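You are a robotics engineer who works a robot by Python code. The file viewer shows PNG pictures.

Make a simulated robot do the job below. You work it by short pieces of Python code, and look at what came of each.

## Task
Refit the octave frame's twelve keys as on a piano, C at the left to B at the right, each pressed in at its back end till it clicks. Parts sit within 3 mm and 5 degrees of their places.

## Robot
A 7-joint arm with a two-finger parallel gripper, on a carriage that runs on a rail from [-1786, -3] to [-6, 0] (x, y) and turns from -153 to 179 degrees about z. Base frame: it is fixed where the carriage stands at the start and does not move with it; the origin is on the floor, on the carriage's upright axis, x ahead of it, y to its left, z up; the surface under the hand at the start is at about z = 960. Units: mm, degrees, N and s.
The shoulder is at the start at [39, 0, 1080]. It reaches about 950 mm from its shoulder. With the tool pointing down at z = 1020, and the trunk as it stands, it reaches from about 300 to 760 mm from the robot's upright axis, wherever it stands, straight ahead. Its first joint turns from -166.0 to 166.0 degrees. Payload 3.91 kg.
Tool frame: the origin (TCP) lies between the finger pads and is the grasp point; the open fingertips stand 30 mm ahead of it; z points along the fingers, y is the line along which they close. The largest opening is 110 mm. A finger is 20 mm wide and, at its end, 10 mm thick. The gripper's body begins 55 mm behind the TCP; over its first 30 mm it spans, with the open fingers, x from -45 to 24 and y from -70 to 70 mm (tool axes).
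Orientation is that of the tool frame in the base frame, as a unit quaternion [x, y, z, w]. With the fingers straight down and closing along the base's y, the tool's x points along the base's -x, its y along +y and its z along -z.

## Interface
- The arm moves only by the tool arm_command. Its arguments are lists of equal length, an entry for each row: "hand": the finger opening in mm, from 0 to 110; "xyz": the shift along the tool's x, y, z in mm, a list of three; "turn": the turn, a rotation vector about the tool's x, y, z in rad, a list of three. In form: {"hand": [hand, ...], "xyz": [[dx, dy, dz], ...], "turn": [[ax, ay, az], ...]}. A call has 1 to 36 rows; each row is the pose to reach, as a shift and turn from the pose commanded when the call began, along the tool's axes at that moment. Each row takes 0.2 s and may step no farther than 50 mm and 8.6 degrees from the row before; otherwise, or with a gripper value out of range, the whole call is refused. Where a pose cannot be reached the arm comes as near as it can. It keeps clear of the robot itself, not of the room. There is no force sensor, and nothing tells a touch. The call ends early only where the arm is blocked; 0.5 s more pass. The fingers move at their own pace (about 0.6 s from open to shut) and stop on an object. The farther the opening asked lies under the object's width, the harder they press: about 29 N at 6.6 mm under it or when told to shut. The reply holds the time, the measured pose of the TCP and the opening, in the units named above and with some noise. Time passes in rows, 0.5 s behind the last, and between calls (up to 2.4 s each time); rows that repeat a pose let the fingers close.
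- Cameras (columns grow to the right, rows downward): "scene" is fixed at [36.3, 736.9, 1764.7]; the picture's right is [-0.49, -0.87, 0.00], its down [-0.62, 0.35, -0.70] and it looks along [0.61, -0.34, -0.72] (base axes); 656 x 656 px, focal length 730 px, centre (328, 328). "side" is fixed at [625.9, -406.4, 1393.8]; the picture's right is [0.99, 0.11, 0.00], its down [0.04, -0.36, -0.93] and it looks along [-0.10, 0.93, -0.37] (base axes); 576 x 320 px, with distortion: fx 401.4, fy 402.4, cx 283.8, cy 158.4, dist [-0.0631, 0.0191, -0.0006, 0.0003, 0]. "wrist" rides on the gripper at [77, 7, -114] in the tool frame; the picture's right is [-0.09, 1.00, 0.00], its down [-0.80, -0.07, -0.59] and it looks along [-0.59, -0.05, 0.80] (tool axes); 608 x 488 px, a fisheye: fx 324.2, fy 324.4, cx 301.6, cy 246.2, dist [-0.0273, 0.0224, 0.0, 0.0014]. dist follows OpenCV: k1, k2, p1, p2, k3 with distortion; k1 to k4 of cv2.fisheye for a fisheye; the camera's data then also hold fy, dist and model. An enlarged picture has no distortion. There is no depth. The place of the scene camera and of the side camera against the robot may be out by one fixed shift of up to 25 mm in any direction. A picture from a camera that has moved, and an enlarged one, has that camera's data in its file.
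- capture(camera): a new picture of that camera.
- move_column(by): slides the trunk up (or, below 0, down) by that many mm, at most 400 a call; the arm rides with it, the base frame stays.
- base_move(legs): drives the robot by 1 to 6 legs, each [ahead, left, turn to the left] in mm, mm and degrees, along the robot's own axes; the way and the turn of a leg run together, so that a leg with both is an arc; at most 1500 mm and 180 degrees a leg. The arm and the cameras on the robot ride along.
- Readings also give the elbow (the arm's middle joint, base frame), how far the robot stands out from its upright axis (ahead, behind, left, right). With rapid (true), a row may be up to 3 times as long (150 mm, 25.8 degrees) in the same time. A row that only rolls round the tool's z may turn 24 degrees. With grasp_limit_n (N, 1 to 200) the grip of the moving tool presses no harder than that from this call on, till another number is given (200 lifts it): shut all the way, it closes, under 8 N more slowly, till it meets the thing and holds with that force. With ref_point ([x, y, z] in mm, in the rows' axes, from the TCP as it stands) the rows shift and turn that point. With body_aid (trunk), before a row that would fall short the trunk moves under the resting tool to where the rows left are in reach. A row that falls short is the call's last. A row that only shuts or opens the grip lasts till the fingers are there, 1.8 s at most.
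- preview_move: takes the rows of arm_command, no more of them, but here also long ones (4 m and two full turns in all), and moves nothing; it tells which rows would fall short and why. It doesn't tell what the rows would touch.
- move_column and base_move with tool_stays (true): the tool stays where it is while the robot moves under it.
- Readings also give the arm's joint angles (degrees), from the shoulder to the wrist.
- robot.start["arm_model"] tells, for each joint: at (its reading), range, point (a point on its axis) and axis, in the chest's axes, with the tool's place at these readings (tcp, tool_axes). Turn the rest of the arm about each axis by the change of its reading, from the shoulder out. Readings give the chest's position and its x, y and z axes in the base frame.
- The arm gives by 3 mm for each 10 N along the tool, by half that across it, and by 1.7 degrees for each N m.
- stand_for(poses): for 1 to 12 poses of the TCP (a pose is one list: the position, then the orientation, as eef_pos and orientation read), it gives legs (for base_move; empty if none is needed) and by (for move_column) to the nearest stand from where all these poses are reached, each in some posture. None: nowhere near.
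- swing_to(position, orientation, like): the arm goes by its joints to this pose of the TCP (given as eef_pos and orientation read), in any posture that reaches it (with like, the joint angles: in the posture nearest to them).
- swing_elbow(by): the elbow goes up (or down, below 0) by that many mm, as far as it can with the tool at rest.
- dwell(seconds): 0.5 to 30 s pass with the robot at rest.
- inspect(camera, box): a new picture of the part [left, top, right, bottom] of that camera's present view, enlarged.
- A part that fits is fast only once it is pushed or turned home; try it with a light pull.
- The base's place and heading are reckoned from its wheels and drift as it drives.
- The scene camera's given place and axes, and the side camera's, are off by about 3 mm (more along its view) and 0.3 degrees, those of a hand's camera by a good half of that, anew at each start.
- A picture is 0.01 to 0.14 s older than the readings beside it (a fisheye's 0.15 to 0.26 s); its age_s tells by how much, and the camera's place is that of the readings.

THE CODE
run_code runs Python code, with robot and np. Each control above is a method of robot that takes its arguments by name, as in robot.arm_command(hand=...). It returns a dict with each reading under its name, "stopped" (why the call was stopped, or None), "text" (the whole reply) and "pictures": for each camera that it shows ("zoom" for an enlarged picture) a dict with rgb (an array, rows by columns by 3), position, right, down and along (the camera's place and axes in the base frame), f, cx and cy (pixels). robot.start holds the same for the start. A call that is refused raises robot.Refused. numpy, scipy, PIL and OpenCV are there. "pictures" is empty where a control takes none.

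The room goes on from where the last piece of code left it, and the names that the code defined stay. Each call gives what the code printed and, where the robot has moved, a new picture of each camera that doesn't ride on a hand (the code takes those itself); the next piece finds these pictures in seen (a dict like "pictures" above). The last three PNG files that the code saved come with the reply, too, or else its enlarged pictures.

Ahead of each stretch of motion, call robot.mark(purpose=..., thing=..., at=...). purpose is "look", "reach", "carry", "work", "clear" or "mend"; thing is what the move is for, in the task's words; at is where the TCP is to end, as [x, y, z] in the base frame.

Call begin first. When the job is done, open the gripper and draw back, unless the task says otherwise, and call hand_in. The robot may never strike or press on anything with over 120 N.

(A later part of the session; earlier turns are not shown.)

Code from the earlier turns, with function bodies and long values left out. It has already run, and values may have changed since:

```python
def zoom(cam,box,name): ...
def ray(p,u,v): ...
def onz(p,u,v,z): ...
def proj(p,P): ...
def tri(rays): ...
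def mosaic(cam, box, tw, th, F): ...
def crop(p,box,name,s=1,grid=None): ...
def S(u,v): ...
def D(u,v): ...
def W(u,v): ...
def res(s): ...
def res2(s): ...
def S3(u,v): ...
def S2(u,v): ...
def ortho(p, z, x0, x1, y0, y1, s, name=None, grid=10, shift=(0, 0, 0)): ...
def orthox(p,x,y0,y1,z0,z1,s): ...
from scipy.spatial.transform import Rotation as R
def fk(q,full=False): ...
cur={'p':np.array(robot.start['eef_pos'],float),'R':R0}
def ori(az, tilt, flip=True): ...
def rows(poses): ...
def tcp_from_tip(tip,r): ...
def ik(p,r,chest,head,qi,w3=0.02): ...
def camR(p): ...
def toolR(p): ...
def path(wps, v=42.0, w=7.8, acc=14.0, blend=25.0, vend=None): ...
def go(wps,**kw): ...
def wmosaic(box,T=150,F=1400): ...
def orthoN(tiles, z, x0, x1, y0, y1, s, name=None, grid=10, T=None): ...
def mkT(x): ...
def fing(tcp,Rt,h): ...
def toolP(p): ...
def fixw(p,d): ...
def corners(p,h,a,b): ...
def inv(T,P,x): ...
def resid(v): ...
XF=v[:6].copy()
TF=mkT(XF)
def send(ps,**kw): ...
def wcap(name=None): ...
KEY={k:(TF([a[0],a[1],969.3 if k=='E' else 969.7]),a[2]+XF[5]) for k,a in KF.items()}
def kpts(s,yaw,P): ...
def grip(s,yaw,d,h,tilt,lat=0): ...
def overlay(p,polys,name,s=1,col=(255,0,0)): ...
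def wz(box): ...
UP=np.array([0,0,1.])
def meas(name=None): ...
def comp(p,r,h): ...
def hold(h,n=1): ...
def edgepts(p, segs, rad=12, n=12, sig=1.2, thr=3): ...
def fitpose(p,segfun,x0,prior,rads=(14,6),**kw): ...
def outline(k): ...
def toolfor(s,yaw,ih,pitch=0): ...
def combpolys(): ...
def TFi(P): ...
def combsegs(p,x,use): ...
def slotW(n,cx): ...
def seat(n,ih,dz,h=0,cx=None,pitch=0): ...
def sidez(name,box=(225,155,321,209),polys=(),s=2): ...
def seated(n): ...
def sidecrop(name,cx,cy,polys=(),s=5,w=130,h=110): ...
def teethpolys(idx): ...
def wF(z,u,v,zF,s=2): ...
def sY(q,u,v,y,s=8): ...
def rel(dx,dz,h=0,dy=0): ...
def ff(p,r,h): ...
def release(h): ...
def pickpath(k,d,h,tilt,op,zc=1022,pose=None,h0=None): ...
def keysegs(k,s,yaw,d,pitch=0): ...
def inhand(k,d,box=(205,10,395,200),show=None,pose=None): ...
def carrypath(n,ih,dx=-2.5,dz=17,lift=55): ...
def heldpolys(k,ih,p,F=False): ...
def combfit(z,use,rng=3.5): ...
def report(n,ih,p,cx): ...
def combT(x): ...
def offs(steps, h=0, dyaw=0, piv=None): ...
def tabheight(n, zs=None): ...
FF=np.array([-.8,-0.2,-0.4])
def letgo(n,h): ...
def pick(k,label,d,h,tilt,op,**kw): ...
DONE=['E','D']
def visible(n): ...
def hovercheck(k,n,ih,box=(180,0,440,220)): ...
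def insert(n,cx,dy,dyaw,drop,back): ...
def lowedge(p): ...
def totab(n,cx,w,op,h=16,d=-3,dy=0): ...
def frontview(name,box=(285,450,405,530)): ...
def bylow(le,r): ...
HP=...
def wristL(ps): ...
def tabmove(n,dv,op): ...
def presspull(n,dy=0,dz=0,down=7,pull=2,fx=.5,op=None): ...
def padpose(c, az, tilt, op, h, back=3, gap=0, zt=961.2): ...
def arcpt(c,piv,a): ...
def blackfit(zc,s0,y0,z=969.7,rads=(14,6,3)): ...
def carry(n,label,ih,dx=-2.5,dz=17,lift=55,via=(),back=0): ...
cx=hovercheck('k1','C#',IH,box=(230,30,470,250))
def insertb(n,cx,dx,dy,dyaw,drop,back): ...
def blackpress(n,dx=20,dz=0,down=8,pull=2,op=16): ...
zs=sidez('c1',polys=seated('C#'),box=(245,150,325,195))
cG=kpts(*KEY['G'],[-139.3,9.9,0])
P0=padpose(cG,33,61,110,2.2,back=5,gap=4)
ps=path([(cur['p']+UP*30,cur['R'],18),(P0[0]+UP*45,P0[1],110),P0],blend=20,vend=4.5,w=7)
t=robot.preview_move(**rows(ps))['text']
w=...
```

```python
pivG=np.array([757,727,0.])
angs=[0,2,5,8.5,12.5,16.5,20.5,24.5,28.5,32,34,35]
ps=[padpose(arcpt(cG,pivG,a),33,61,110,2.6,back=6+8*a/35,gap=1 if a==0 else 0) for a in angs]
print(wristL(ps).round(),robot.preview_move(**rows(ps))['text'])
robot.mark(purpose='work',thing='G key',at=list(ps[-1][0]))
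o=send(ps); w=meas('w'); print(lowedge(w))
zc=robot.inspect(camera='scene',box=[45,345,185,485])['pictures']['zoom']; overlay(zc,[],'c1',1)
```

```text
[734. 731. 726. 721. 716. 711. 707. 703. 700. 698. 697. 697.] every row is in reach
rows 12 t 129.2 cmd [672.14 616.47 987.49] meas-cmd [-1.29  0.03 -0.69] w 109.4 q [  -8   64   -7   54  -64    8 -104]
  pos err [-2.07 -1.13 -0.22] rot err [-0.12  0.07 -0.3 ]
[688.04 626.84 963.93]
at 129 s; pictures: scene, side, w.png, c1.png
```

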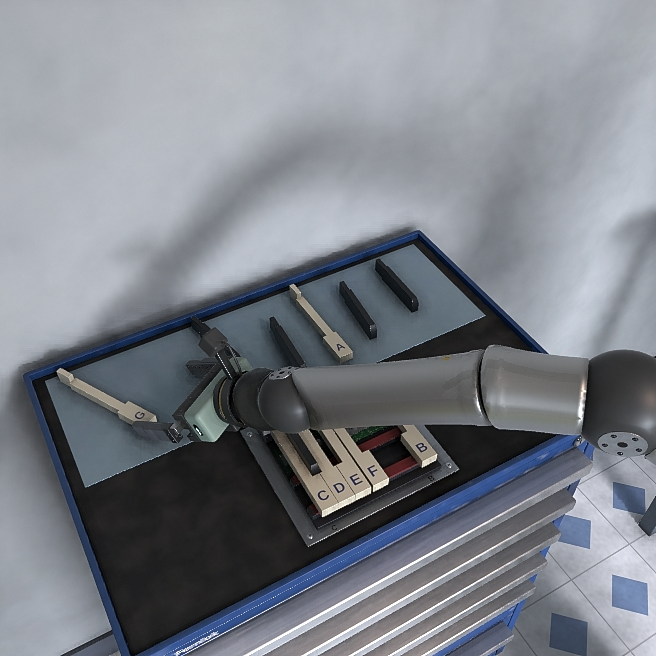

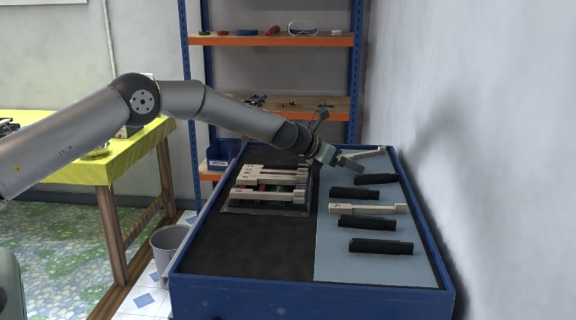

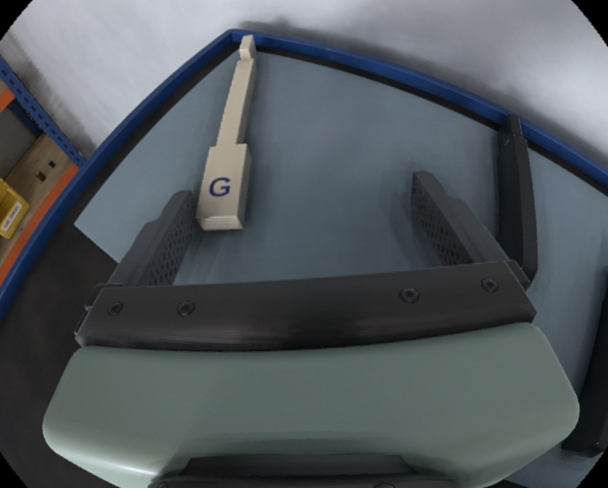

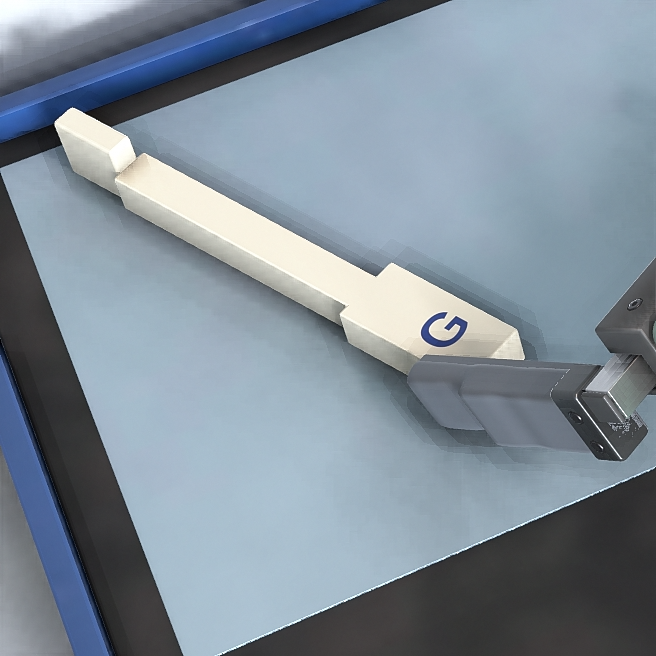

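```python
a=(onz(zc,116.5,177,983.5)+onz(zc,146,153,983.5))/2; b=(onz(zc,346,305,983.5)+onz(zc,377,277,983.5))/2
yG=np.degrees(np.arctan2(*(a-b)[[1,0]]))+XF[5]; sG=TF([a[0],a[1],969.7]); print(sG,yG,np.linalg.norm(a-b))
g0=grip(sG,yG,132,2.6,61,lat=-1.25); g1=grip(sG,yG,119,2.6,60,lat=-1.25)
ps=path([ff(g0[0],g0[1],50),ff(g1[0],g1[1],36)],v=16,blend=8,acc=8,vend=4)
# keep the left pad off the key while the fingers narrow
for p_,r_,h_ in ps:
    q=R.from_euler('z',yG,degrees=True).inv().apply(p_+FF+r_.apply([-10,0,30])-sG); print(round(q[0]),round(q[1]+h_/2-9.9,1),round(-12.4-(q[1]-h_/2),1),end=' | ')
print(wristL(ps).round(),robot.preview_move(**rows(ps))['text'])
```

```text
[783.4  730.13 961.09] 29.461597426123426 91.41107110586728
-132 3.7 77.5 | -132 7.0 56.6 | -132 11.2 30.6 | -129 11.8 13.0 | -122 8.4 8.4 | -119 6.9 6.8 | [699. 703. 709. 717. 724. 728.] every row is in reach
at 129 s; pictures: scene, side
```

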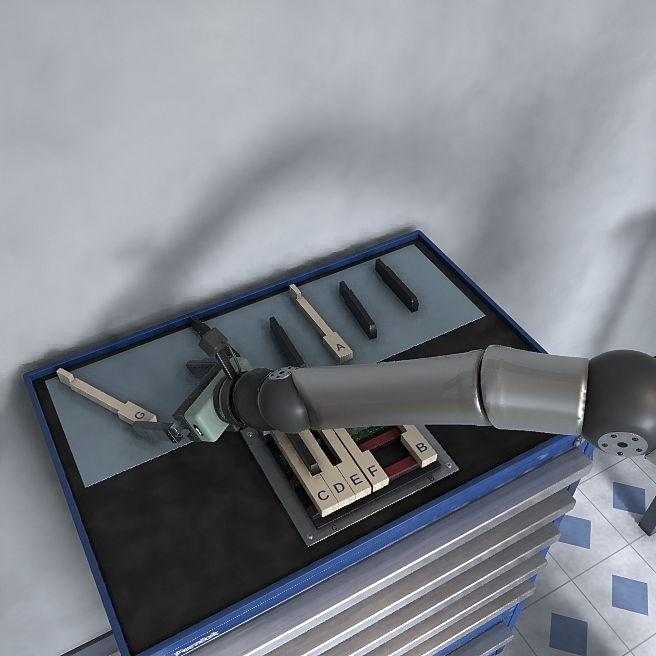

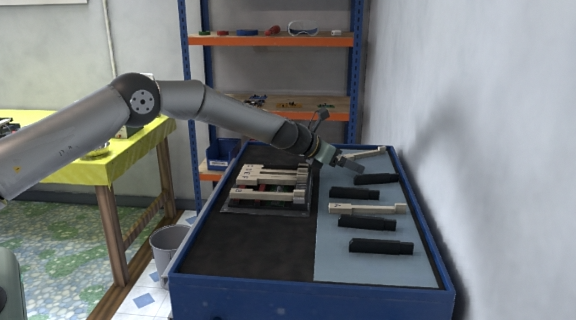

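```python
hs=[110,105,88,64,45,37]
ps=[(p_,r_,h_) for (p_,r_,_),h_ in zip(ps,hs)]; ps+=[(ps[-1][0],ps[-1][1],0.)]
robot.mark(purpose='reach',thing='G key',at=list(g1[0]))
o=send(ps); assert 19<o['width']<24
sG2=sG+[-150,-12,0]; g2=grip(sG2,yG,119,3.5,39,lat=-1.25)
ps=path([ff(g2[0],g2[1],0)],v=24,acc=8,w=4.5,vend=4)
print(wristL(ps).round(),robot.preview_move(**rows(ps))['text'])
robot.mark(purpose='carry',thing='G key',at=list(g2[0]))
o=send(ps); w=meas('w')
zs=sidez('c2',box=(240,115,360,183),s=2)
zc=robot.inspect(camera='scene',box=[70,390,210,530])['pictures']['zoom']; overlay(zc,[TFi(kpts(sG2,yG,l)) for l in outline('G')],'c1',1)
```

```text
rows 7 t 131.2 cmd [662.94 660.39 987.75] meas-cmd [-0.69 -0.29  2.15] w 21.3 q [  -7   71    4   38  -59   22 -116]
[726. 721. 713. 706. 699. 693. 689. 686. 685. 684.] every row is in reach
rows 10 t 133.5 cmd [521.53 653.25 994.6 ] meas-cmd [ 0.32  0.35 -0.1 ] w 21.3 q [  -8   56   15   59  -49   38 -124]
  pos err [-1.33 -0.23 -0.09] rot err [ 0.24 -0.29 -0.07]
at 134 s; pictures: scene, side, w.png, c2.png, c1.png
```

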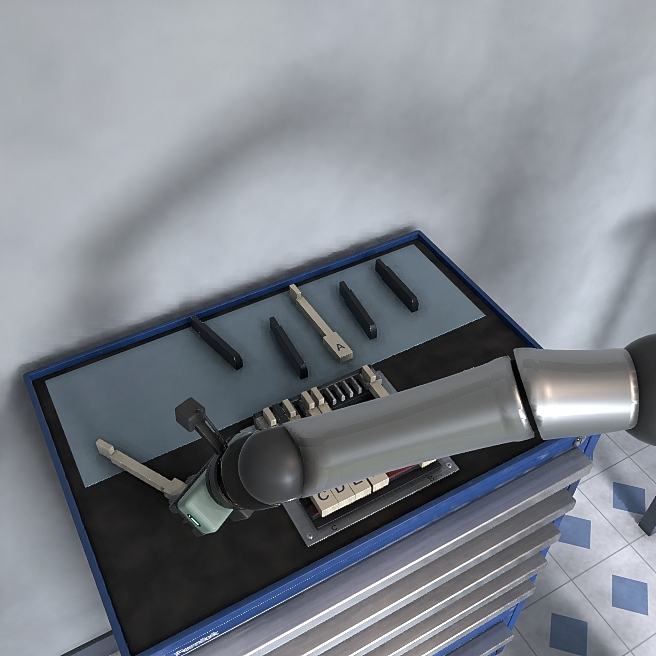

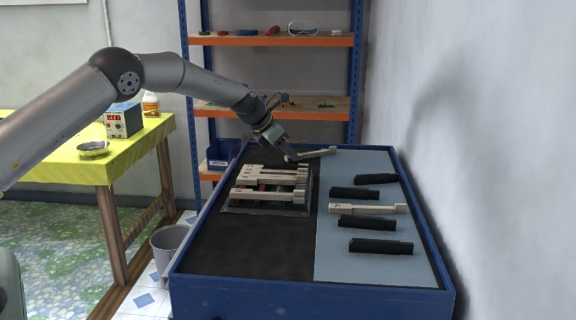

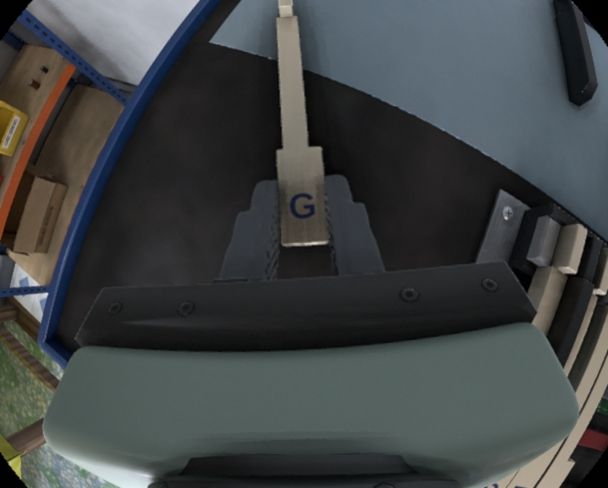

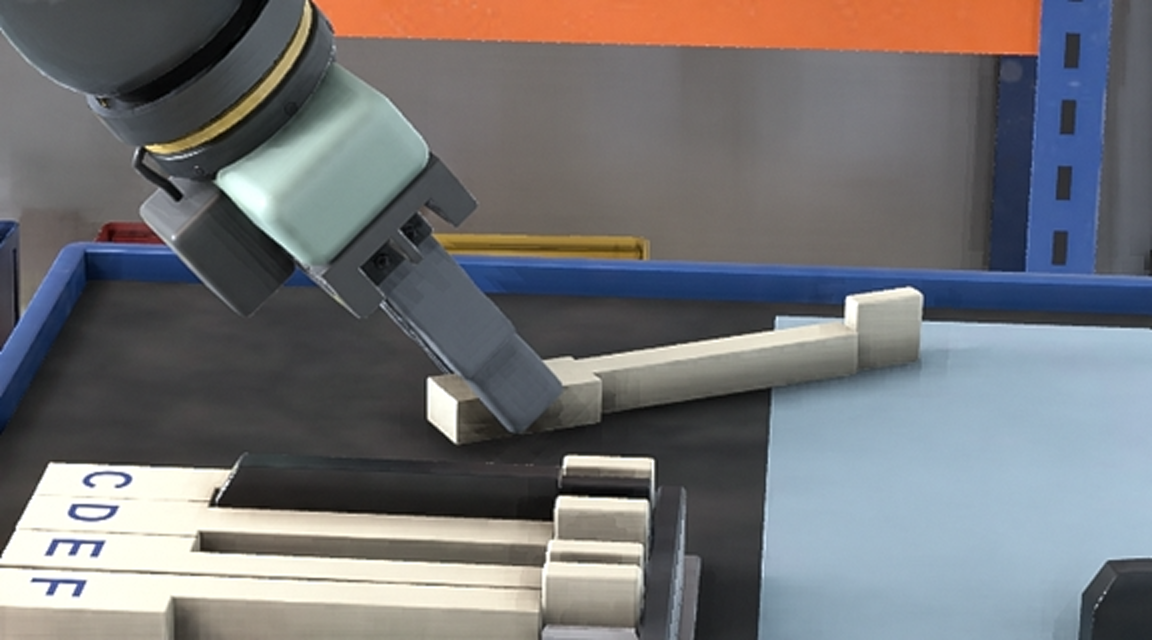

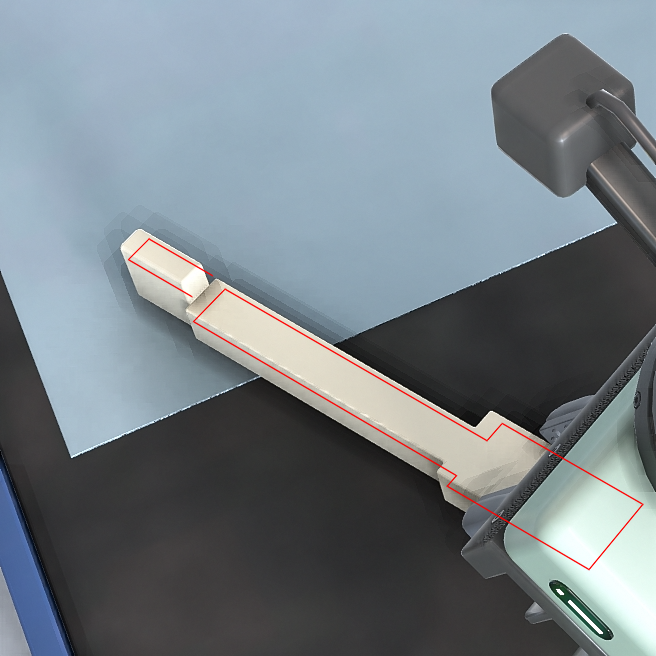

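```python
a=(onz(zc,187,312,983.7)+onz(zc,217,280,983.7))/2; sG3=TF([a[0],a[1],969.5]); print(sG3-sG2)
KEY['G']=(sG3,yG)
g3=grip(sG3,yG,69,3,40); cur['h']=31
p0=cur['p']-UP*1
cur_save=cur['p'].copy()
ps=[(p0,cur['R'],31)]+path([ff(g3[0],g3[1],29)],acc=10,vend=5); ps+=[(ps[-1][0],ps[-1][1],0.)]
print(wristL(ps).round(),robot.preview_move(**rows(ps))['text'])
robot.mark(purpose='reach',thing='G key',at=list(g3[0]))
o=send(ps); assert 10<o['width']<14
IH=inhand('G',69,show='c1')
carry('G','G key',IH,dz=18,lift=66,back=22)
cx=hovercheck('G','G',IH,box=(170,10,410,230))
```

```text
[ 3.61  0.72 -0.12]
[684. 688. 697. 711. 721. 727. 729. 729.] every row is in reach
rows 8 t 135.7 cmd [567.61 679.39 993.78] meas-cmd [-0.66  0.11 -0.08] w 11.3 q [  -8   68   19   36  -46   46 -136]
  key shift, yaw vs tool [ 0.68 -0.19  0.1 ] 60 res 0.37 low edge in key frame [-69.43   0.14   3.58]
rows 14 t 138.8 cmd [ 479.23  429.79 1033.09] meas-cmd [ 0.12 -0.79  0.51] w 11.3 q [-10  28   1 102 -58  37 -84]
  pos err [-1.18 -0.23 -1.07] rot err [-0.12 -0.17  0.03]
  comb [ 0.95  1.94 -0.41  0.03] grid [0.25 1.75 0.5 ] score 0.65 97 res 0.23
  refined [ 1.02  1.94 -0.53  0.05  0.03 -0.01] 120 res 0.25
  shoulder - slot [-4.28 -0.81 17.21] key rot [-0.12 -0.17  0.07]
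at 139 s; pictures: scene, side, c1.png, c3.png, c2.png
```

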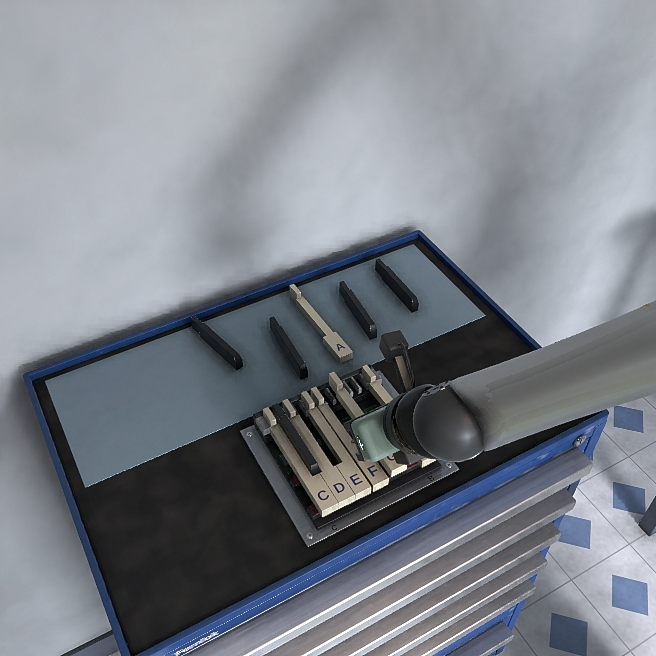

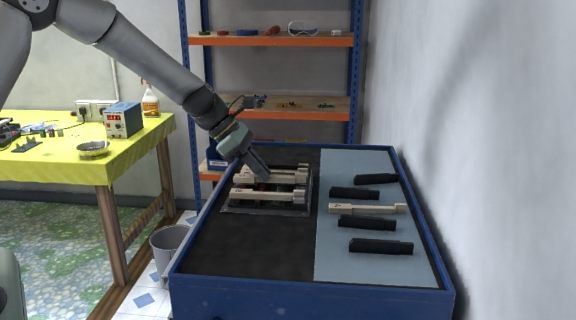

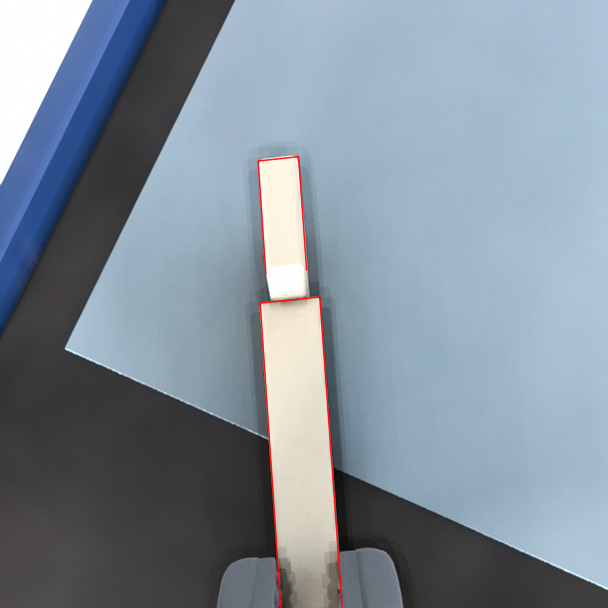

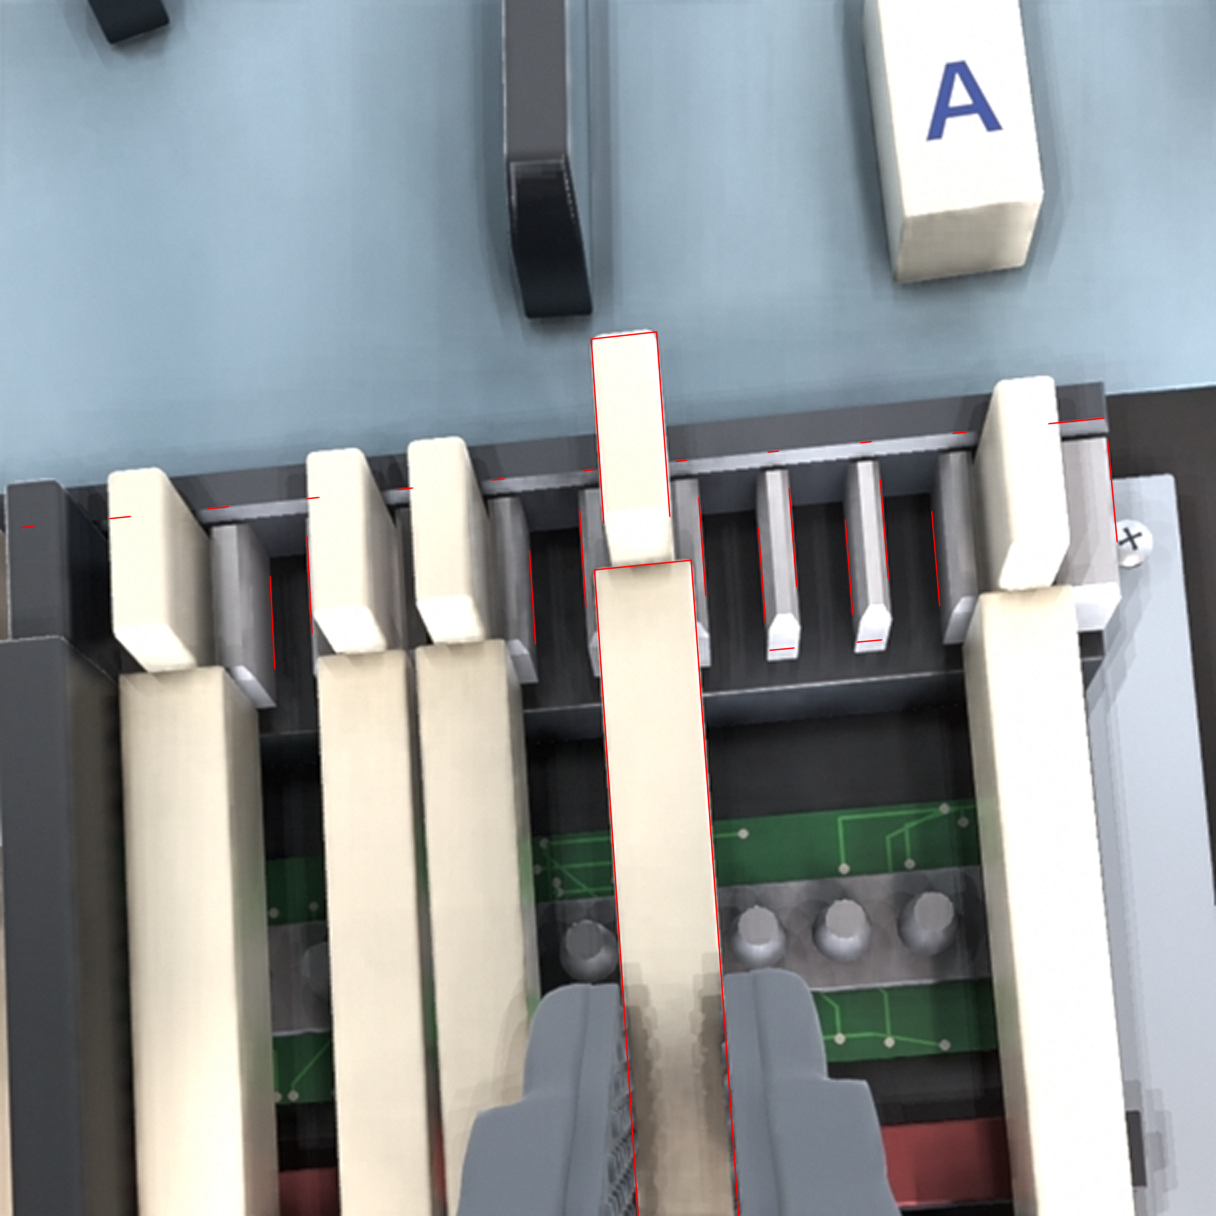

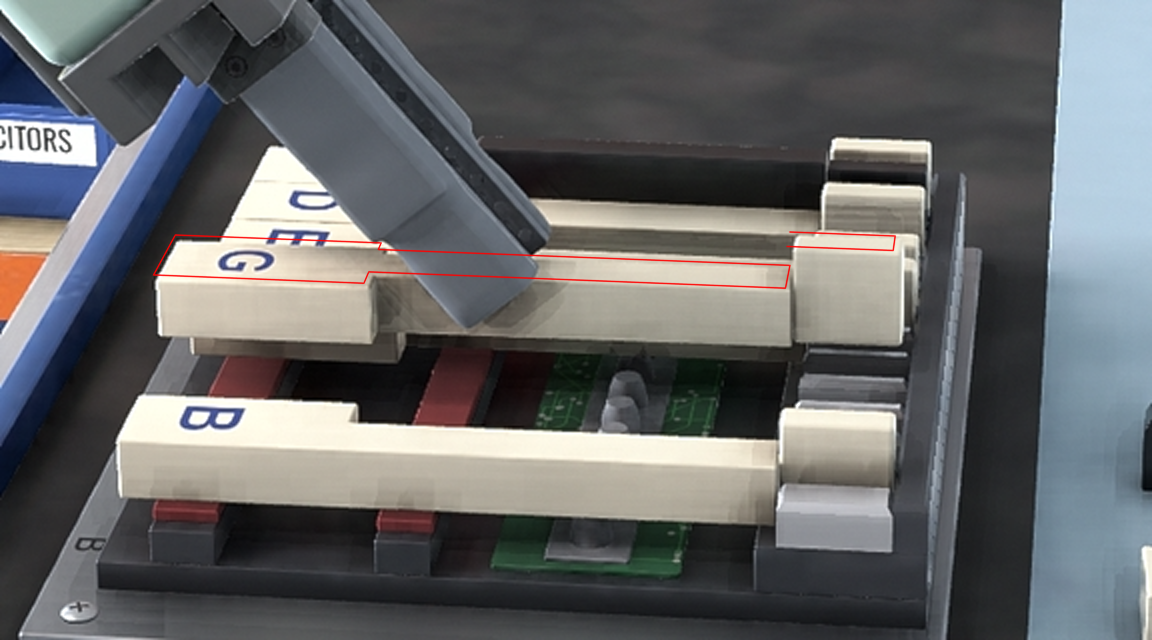

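```python
cx[0]-=2.1
o=insert('G',cx,.7,0,15.2,2.8)
w=wcap(); zs=sidez('c1',polys=seated('G'),box=(218,160,322,218))
```

```text
rows 6 t 140.6 cmd [ 482.03  430.49 1017.89] meas-cmd [-0.88 -0.79  0.01] w 11.3 q [-11  30   0 102 -60  36 -82]
  pos err [-2.24  0.03 -1.15] rot err [-0.23 -0.3  -0.28]
at 141 s; pictures: scene, side, c1.png
```

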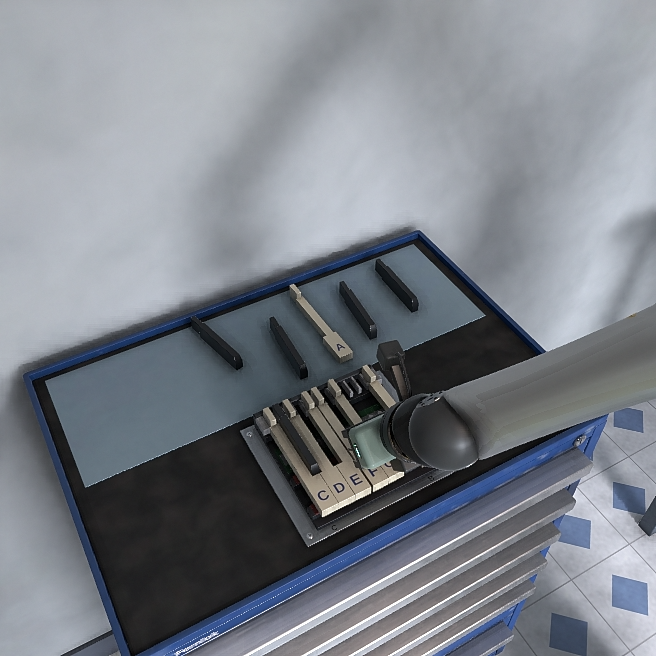

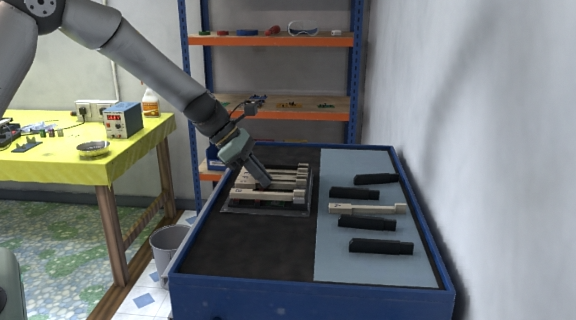

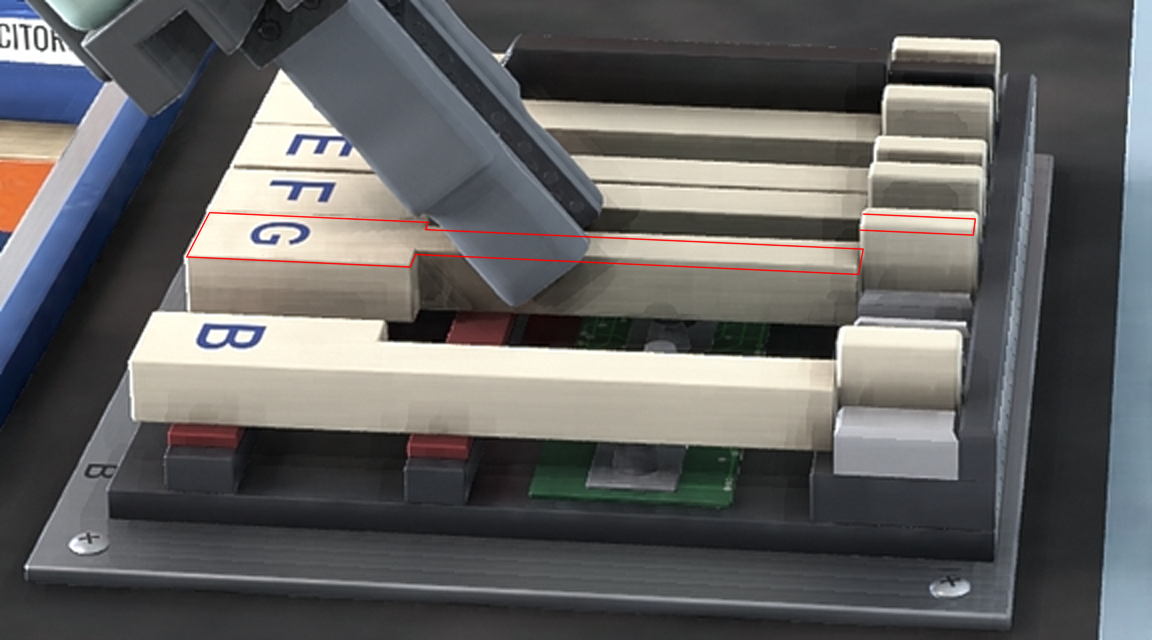

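```python
o=send(tabmove('G',[75.5,0,12],14.5)); w=wcap(); print(lowedge(w)-slotW('G',cx))
DONE.append('G')
z=wz([220,100,390,270]); overlay(z,[],'c3',1)
zc=frontview('c2',box=(335,415,445,515))
```

```text
rows 8 t 142.6 cmd [ 557.53  430.49 1029.89] meas-cmd [ 0.22 -0.49  0.61] w 14.3 q [ -3  35   2  91 -54  37 -95]
  pos err [ 0.17 -1.07 -0.88] rot err [-0.18 -0.18 -0.29]
[ 8.02 -1.2  17.58]
at 143 s; pictures: scene, side, c3.png, c2.png
```

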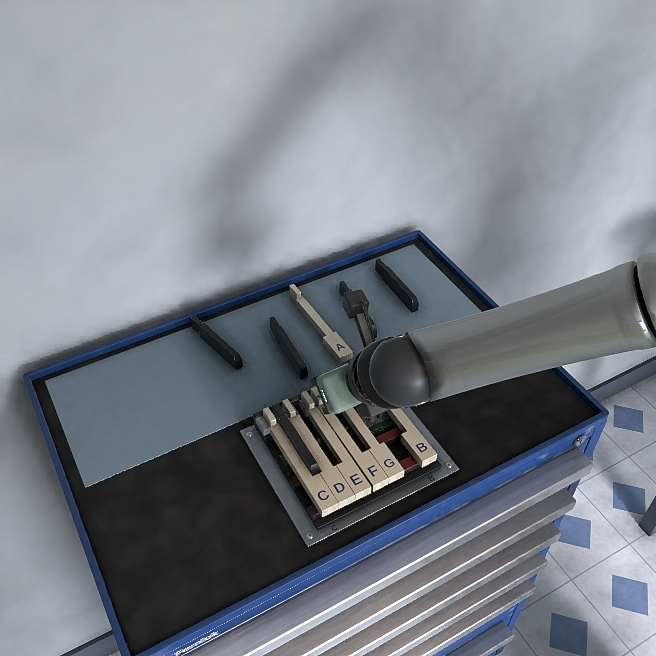

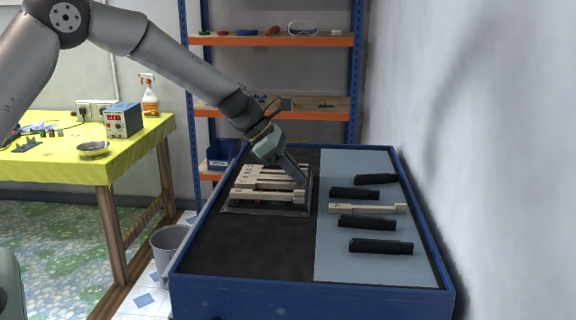

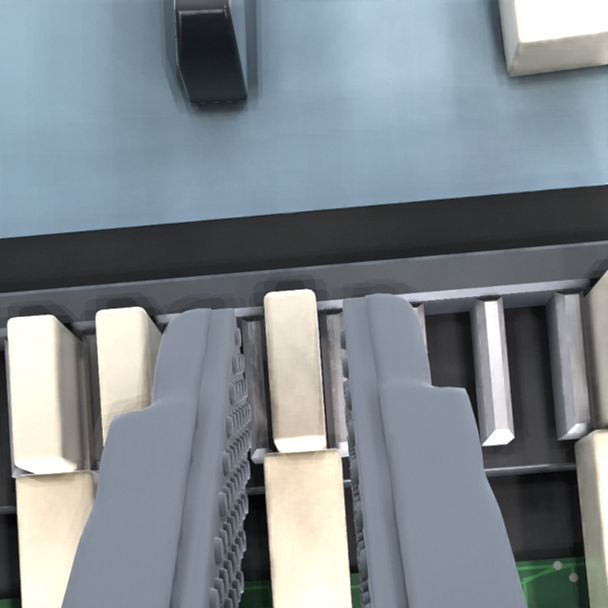

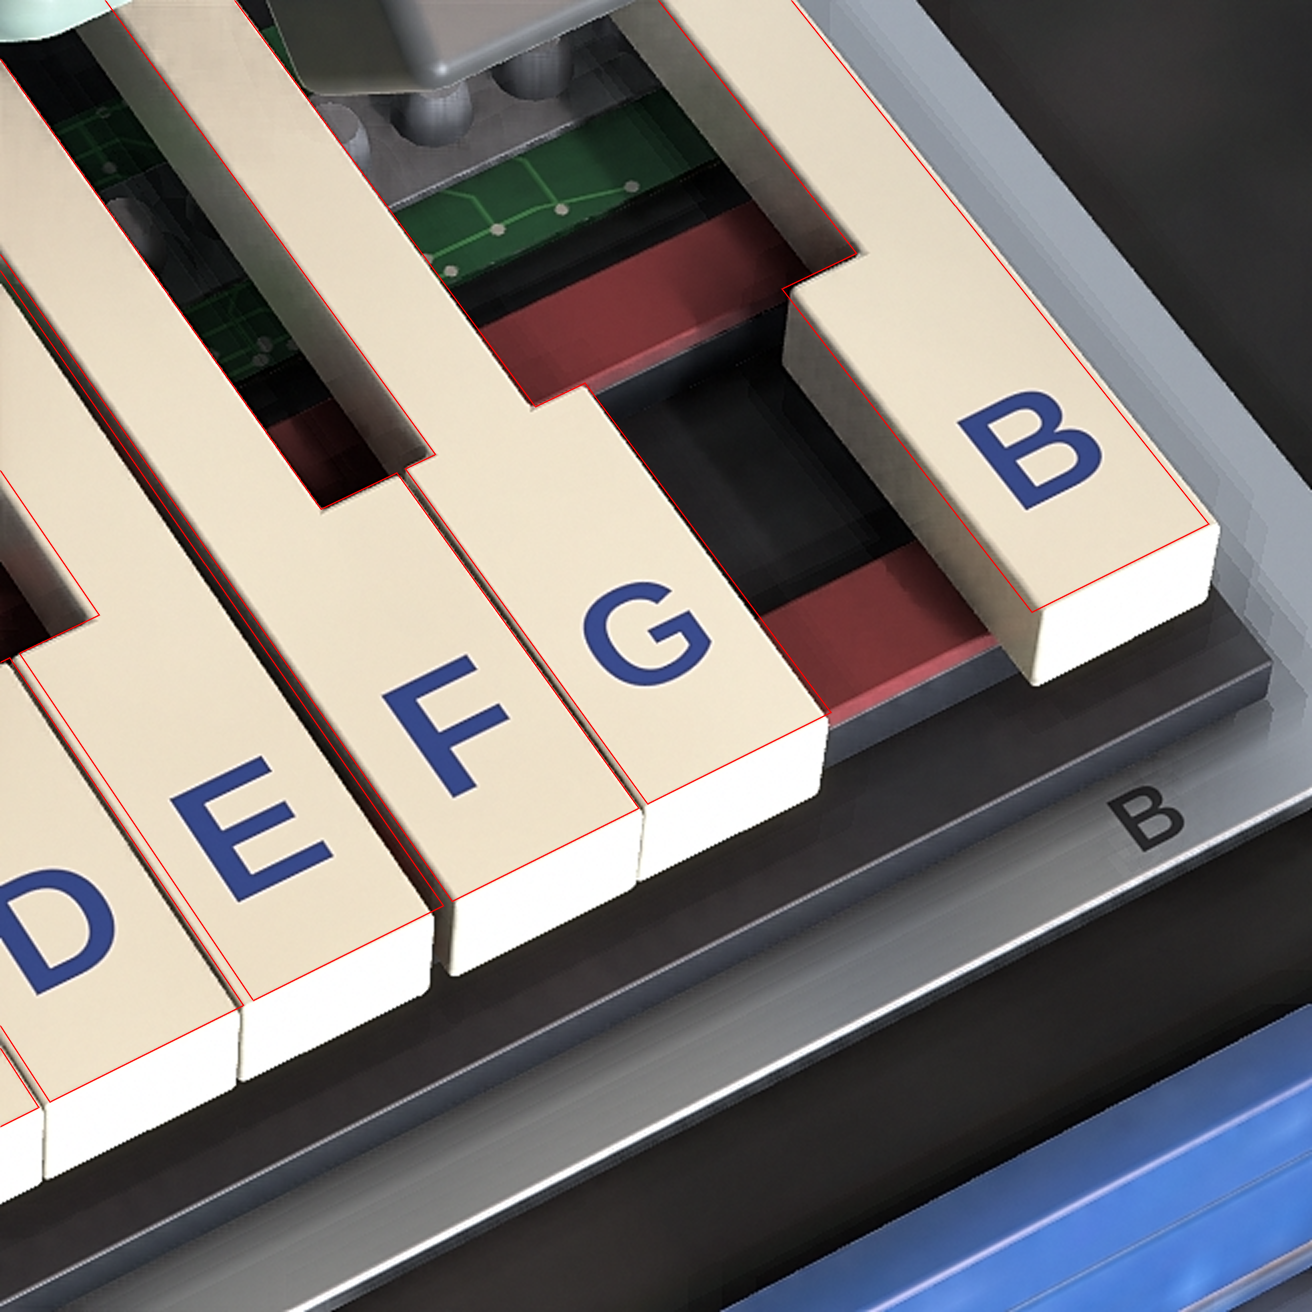

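```python
o=presspull('G',dy=0,dz=-.8,down=7.2,pull=2); w=wcap()
zs=sidez('c1',polys=seated('G'),box=(245,160,325,205))
```

```text
rows 7 t 144.4 cmd [ 557.53  430.49 1029.59] meas-cmd [ 0.02 -0.09 -0.89] w 7.1 q [ -4  36   2  91 -54  37 -94]
  pos err [-1.4  -1.33 -0.83] rot err [-0.32 -0.43 -0.46]
at 144 s; pictures: scene, side, c1.png
```

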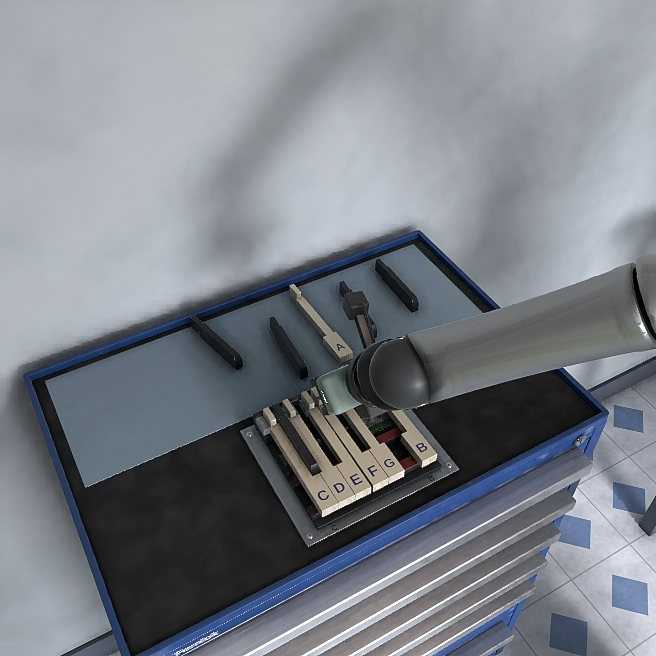

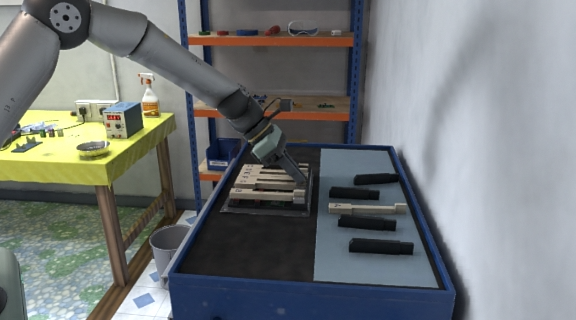

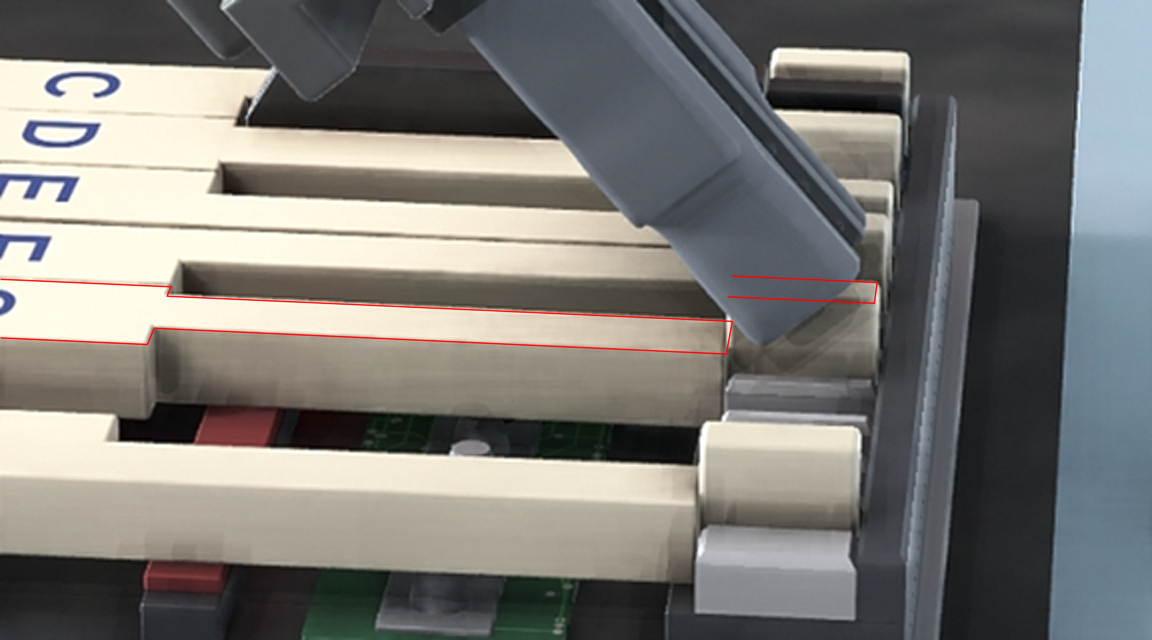

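```python
letgo('G',14.5)
o=pick('A','A key',70,3,35,24)
assert 10<o['width']<14
IH=inhand('A',70,show='c1')
carry('A','A key',IH,dz=18,lift=58)
cx=hovercheck('A','A',IH,box=(150,10,390,230))
```

```text
rows 1 t 145.2 cmd [ 557.53  430.49 1027.59] meas-cmd [-0.28 -0.39 -0.19] w 14.7 q [ -3  36   3  91 -54  36 -95]
rows 12 t 148.2 cmd [700.1  373.03 994.88] meas-cmd [ 0.55  0.37 -0.38] w 11.7 q [  15   50   10   68  -42   37 -123]
  key shift, yaw vs tool [-1.28 -0.54  0.17] 60 res 0.37 low edge in key frame [-68.85   0.13   2.95]
rows 13 t 151.3 cmd [ 482.35  403.35 1033.32] meas-cmd [-1.6  -0.15  1.18] w 11.7 q [ -3  26   6 103 -52  37 -93]
  pos err [-2.38  0.17  1.36] rot err [-0.28  0.1  -0.07]
  comb [-1.43  1.37 -0.04 -0.15] grid [-1.25  1.5  -0.5 ] score 0.65 78 res 0.26
  refined [-1.43  1.35 -0.04 -0.06  0.14  0.  ] 95 res 0.25
  shoulder - slot [-3.07 -0.08 18.89] key rot [-0.27  0.1   0.08]
at 152 s; pictures: scene, side, c1.png, c3.png, c2.png
```

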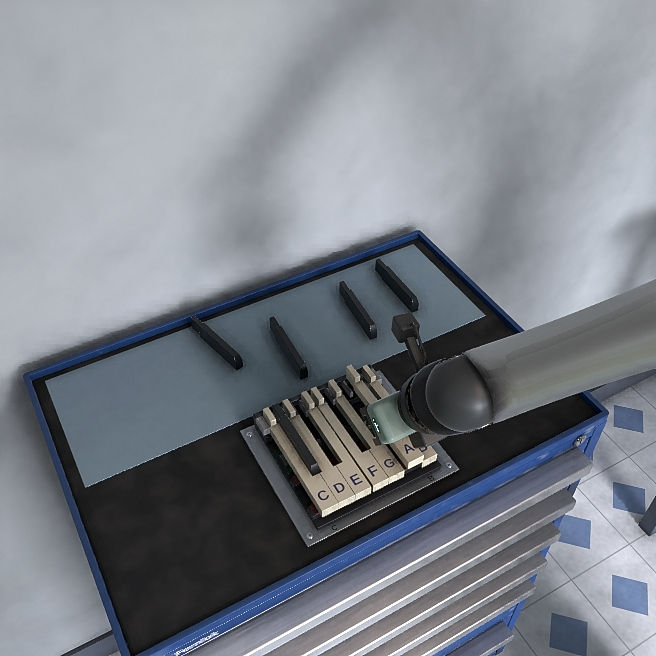

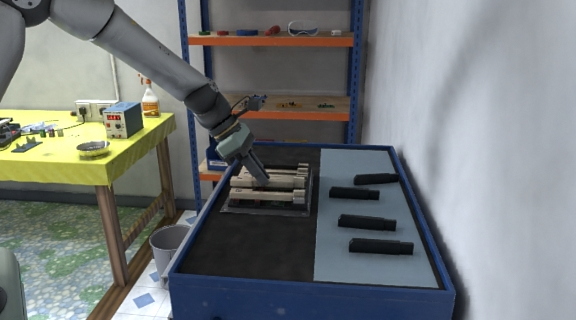

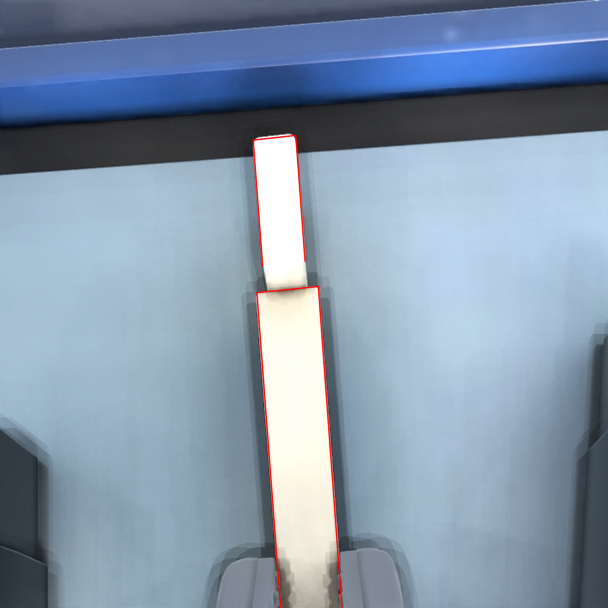

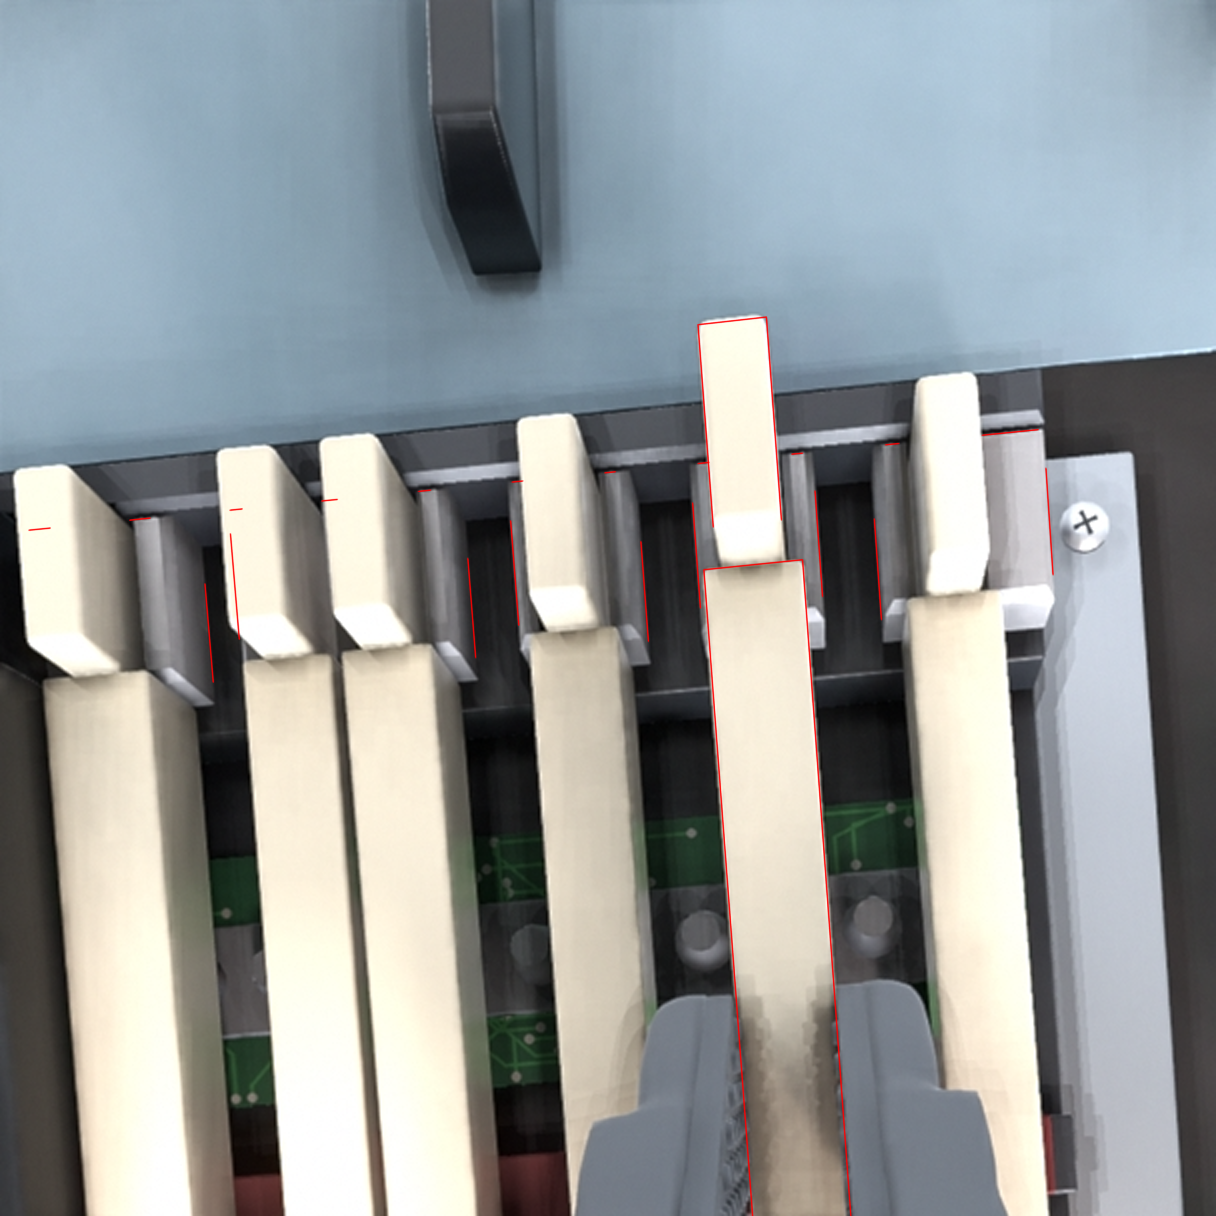

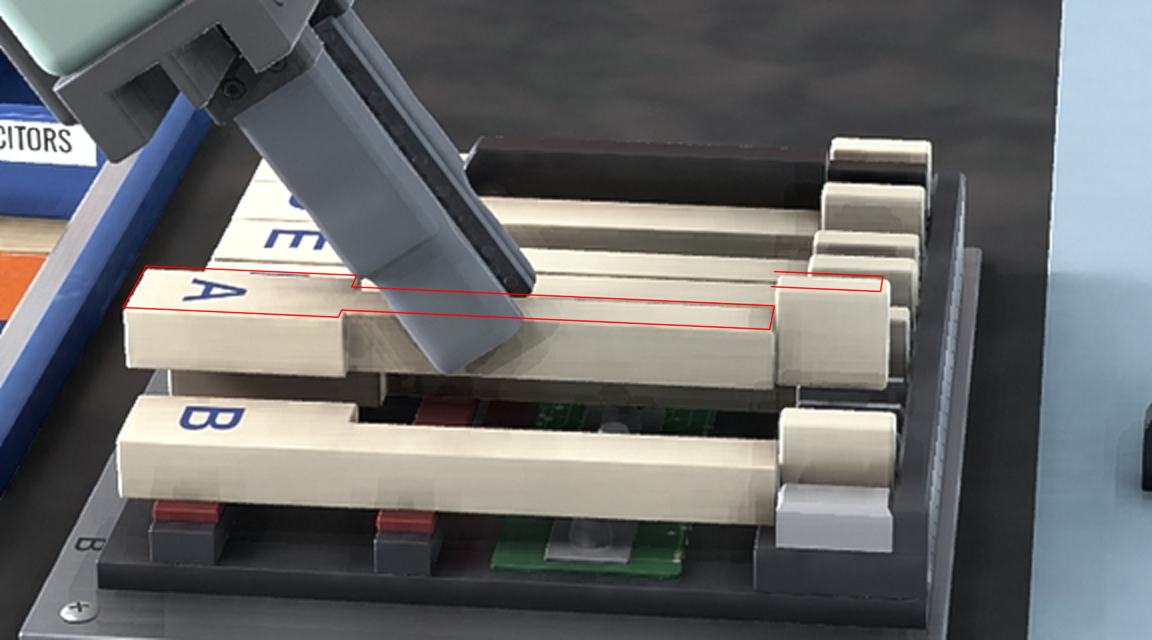

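```python
o=insert('A',cx,0,0,16.8,4.1)
w=wcap(); zs=sidez('c1',polys=seated('A'),box=(218,160,322,218))
```

```text
rows 6 t 153.0 cmd [ 486.45  403.35 1016.52] meas-cmd [-1.7  -2.35  1.88] w 11.7 q [ -4  28   5 104 -53  36 -91]
  pos err [-2.95 -0.82  1.85] rot err [-0.36  0.08  0.05]
at 153 s; pictures: scene, side, c1.png
```

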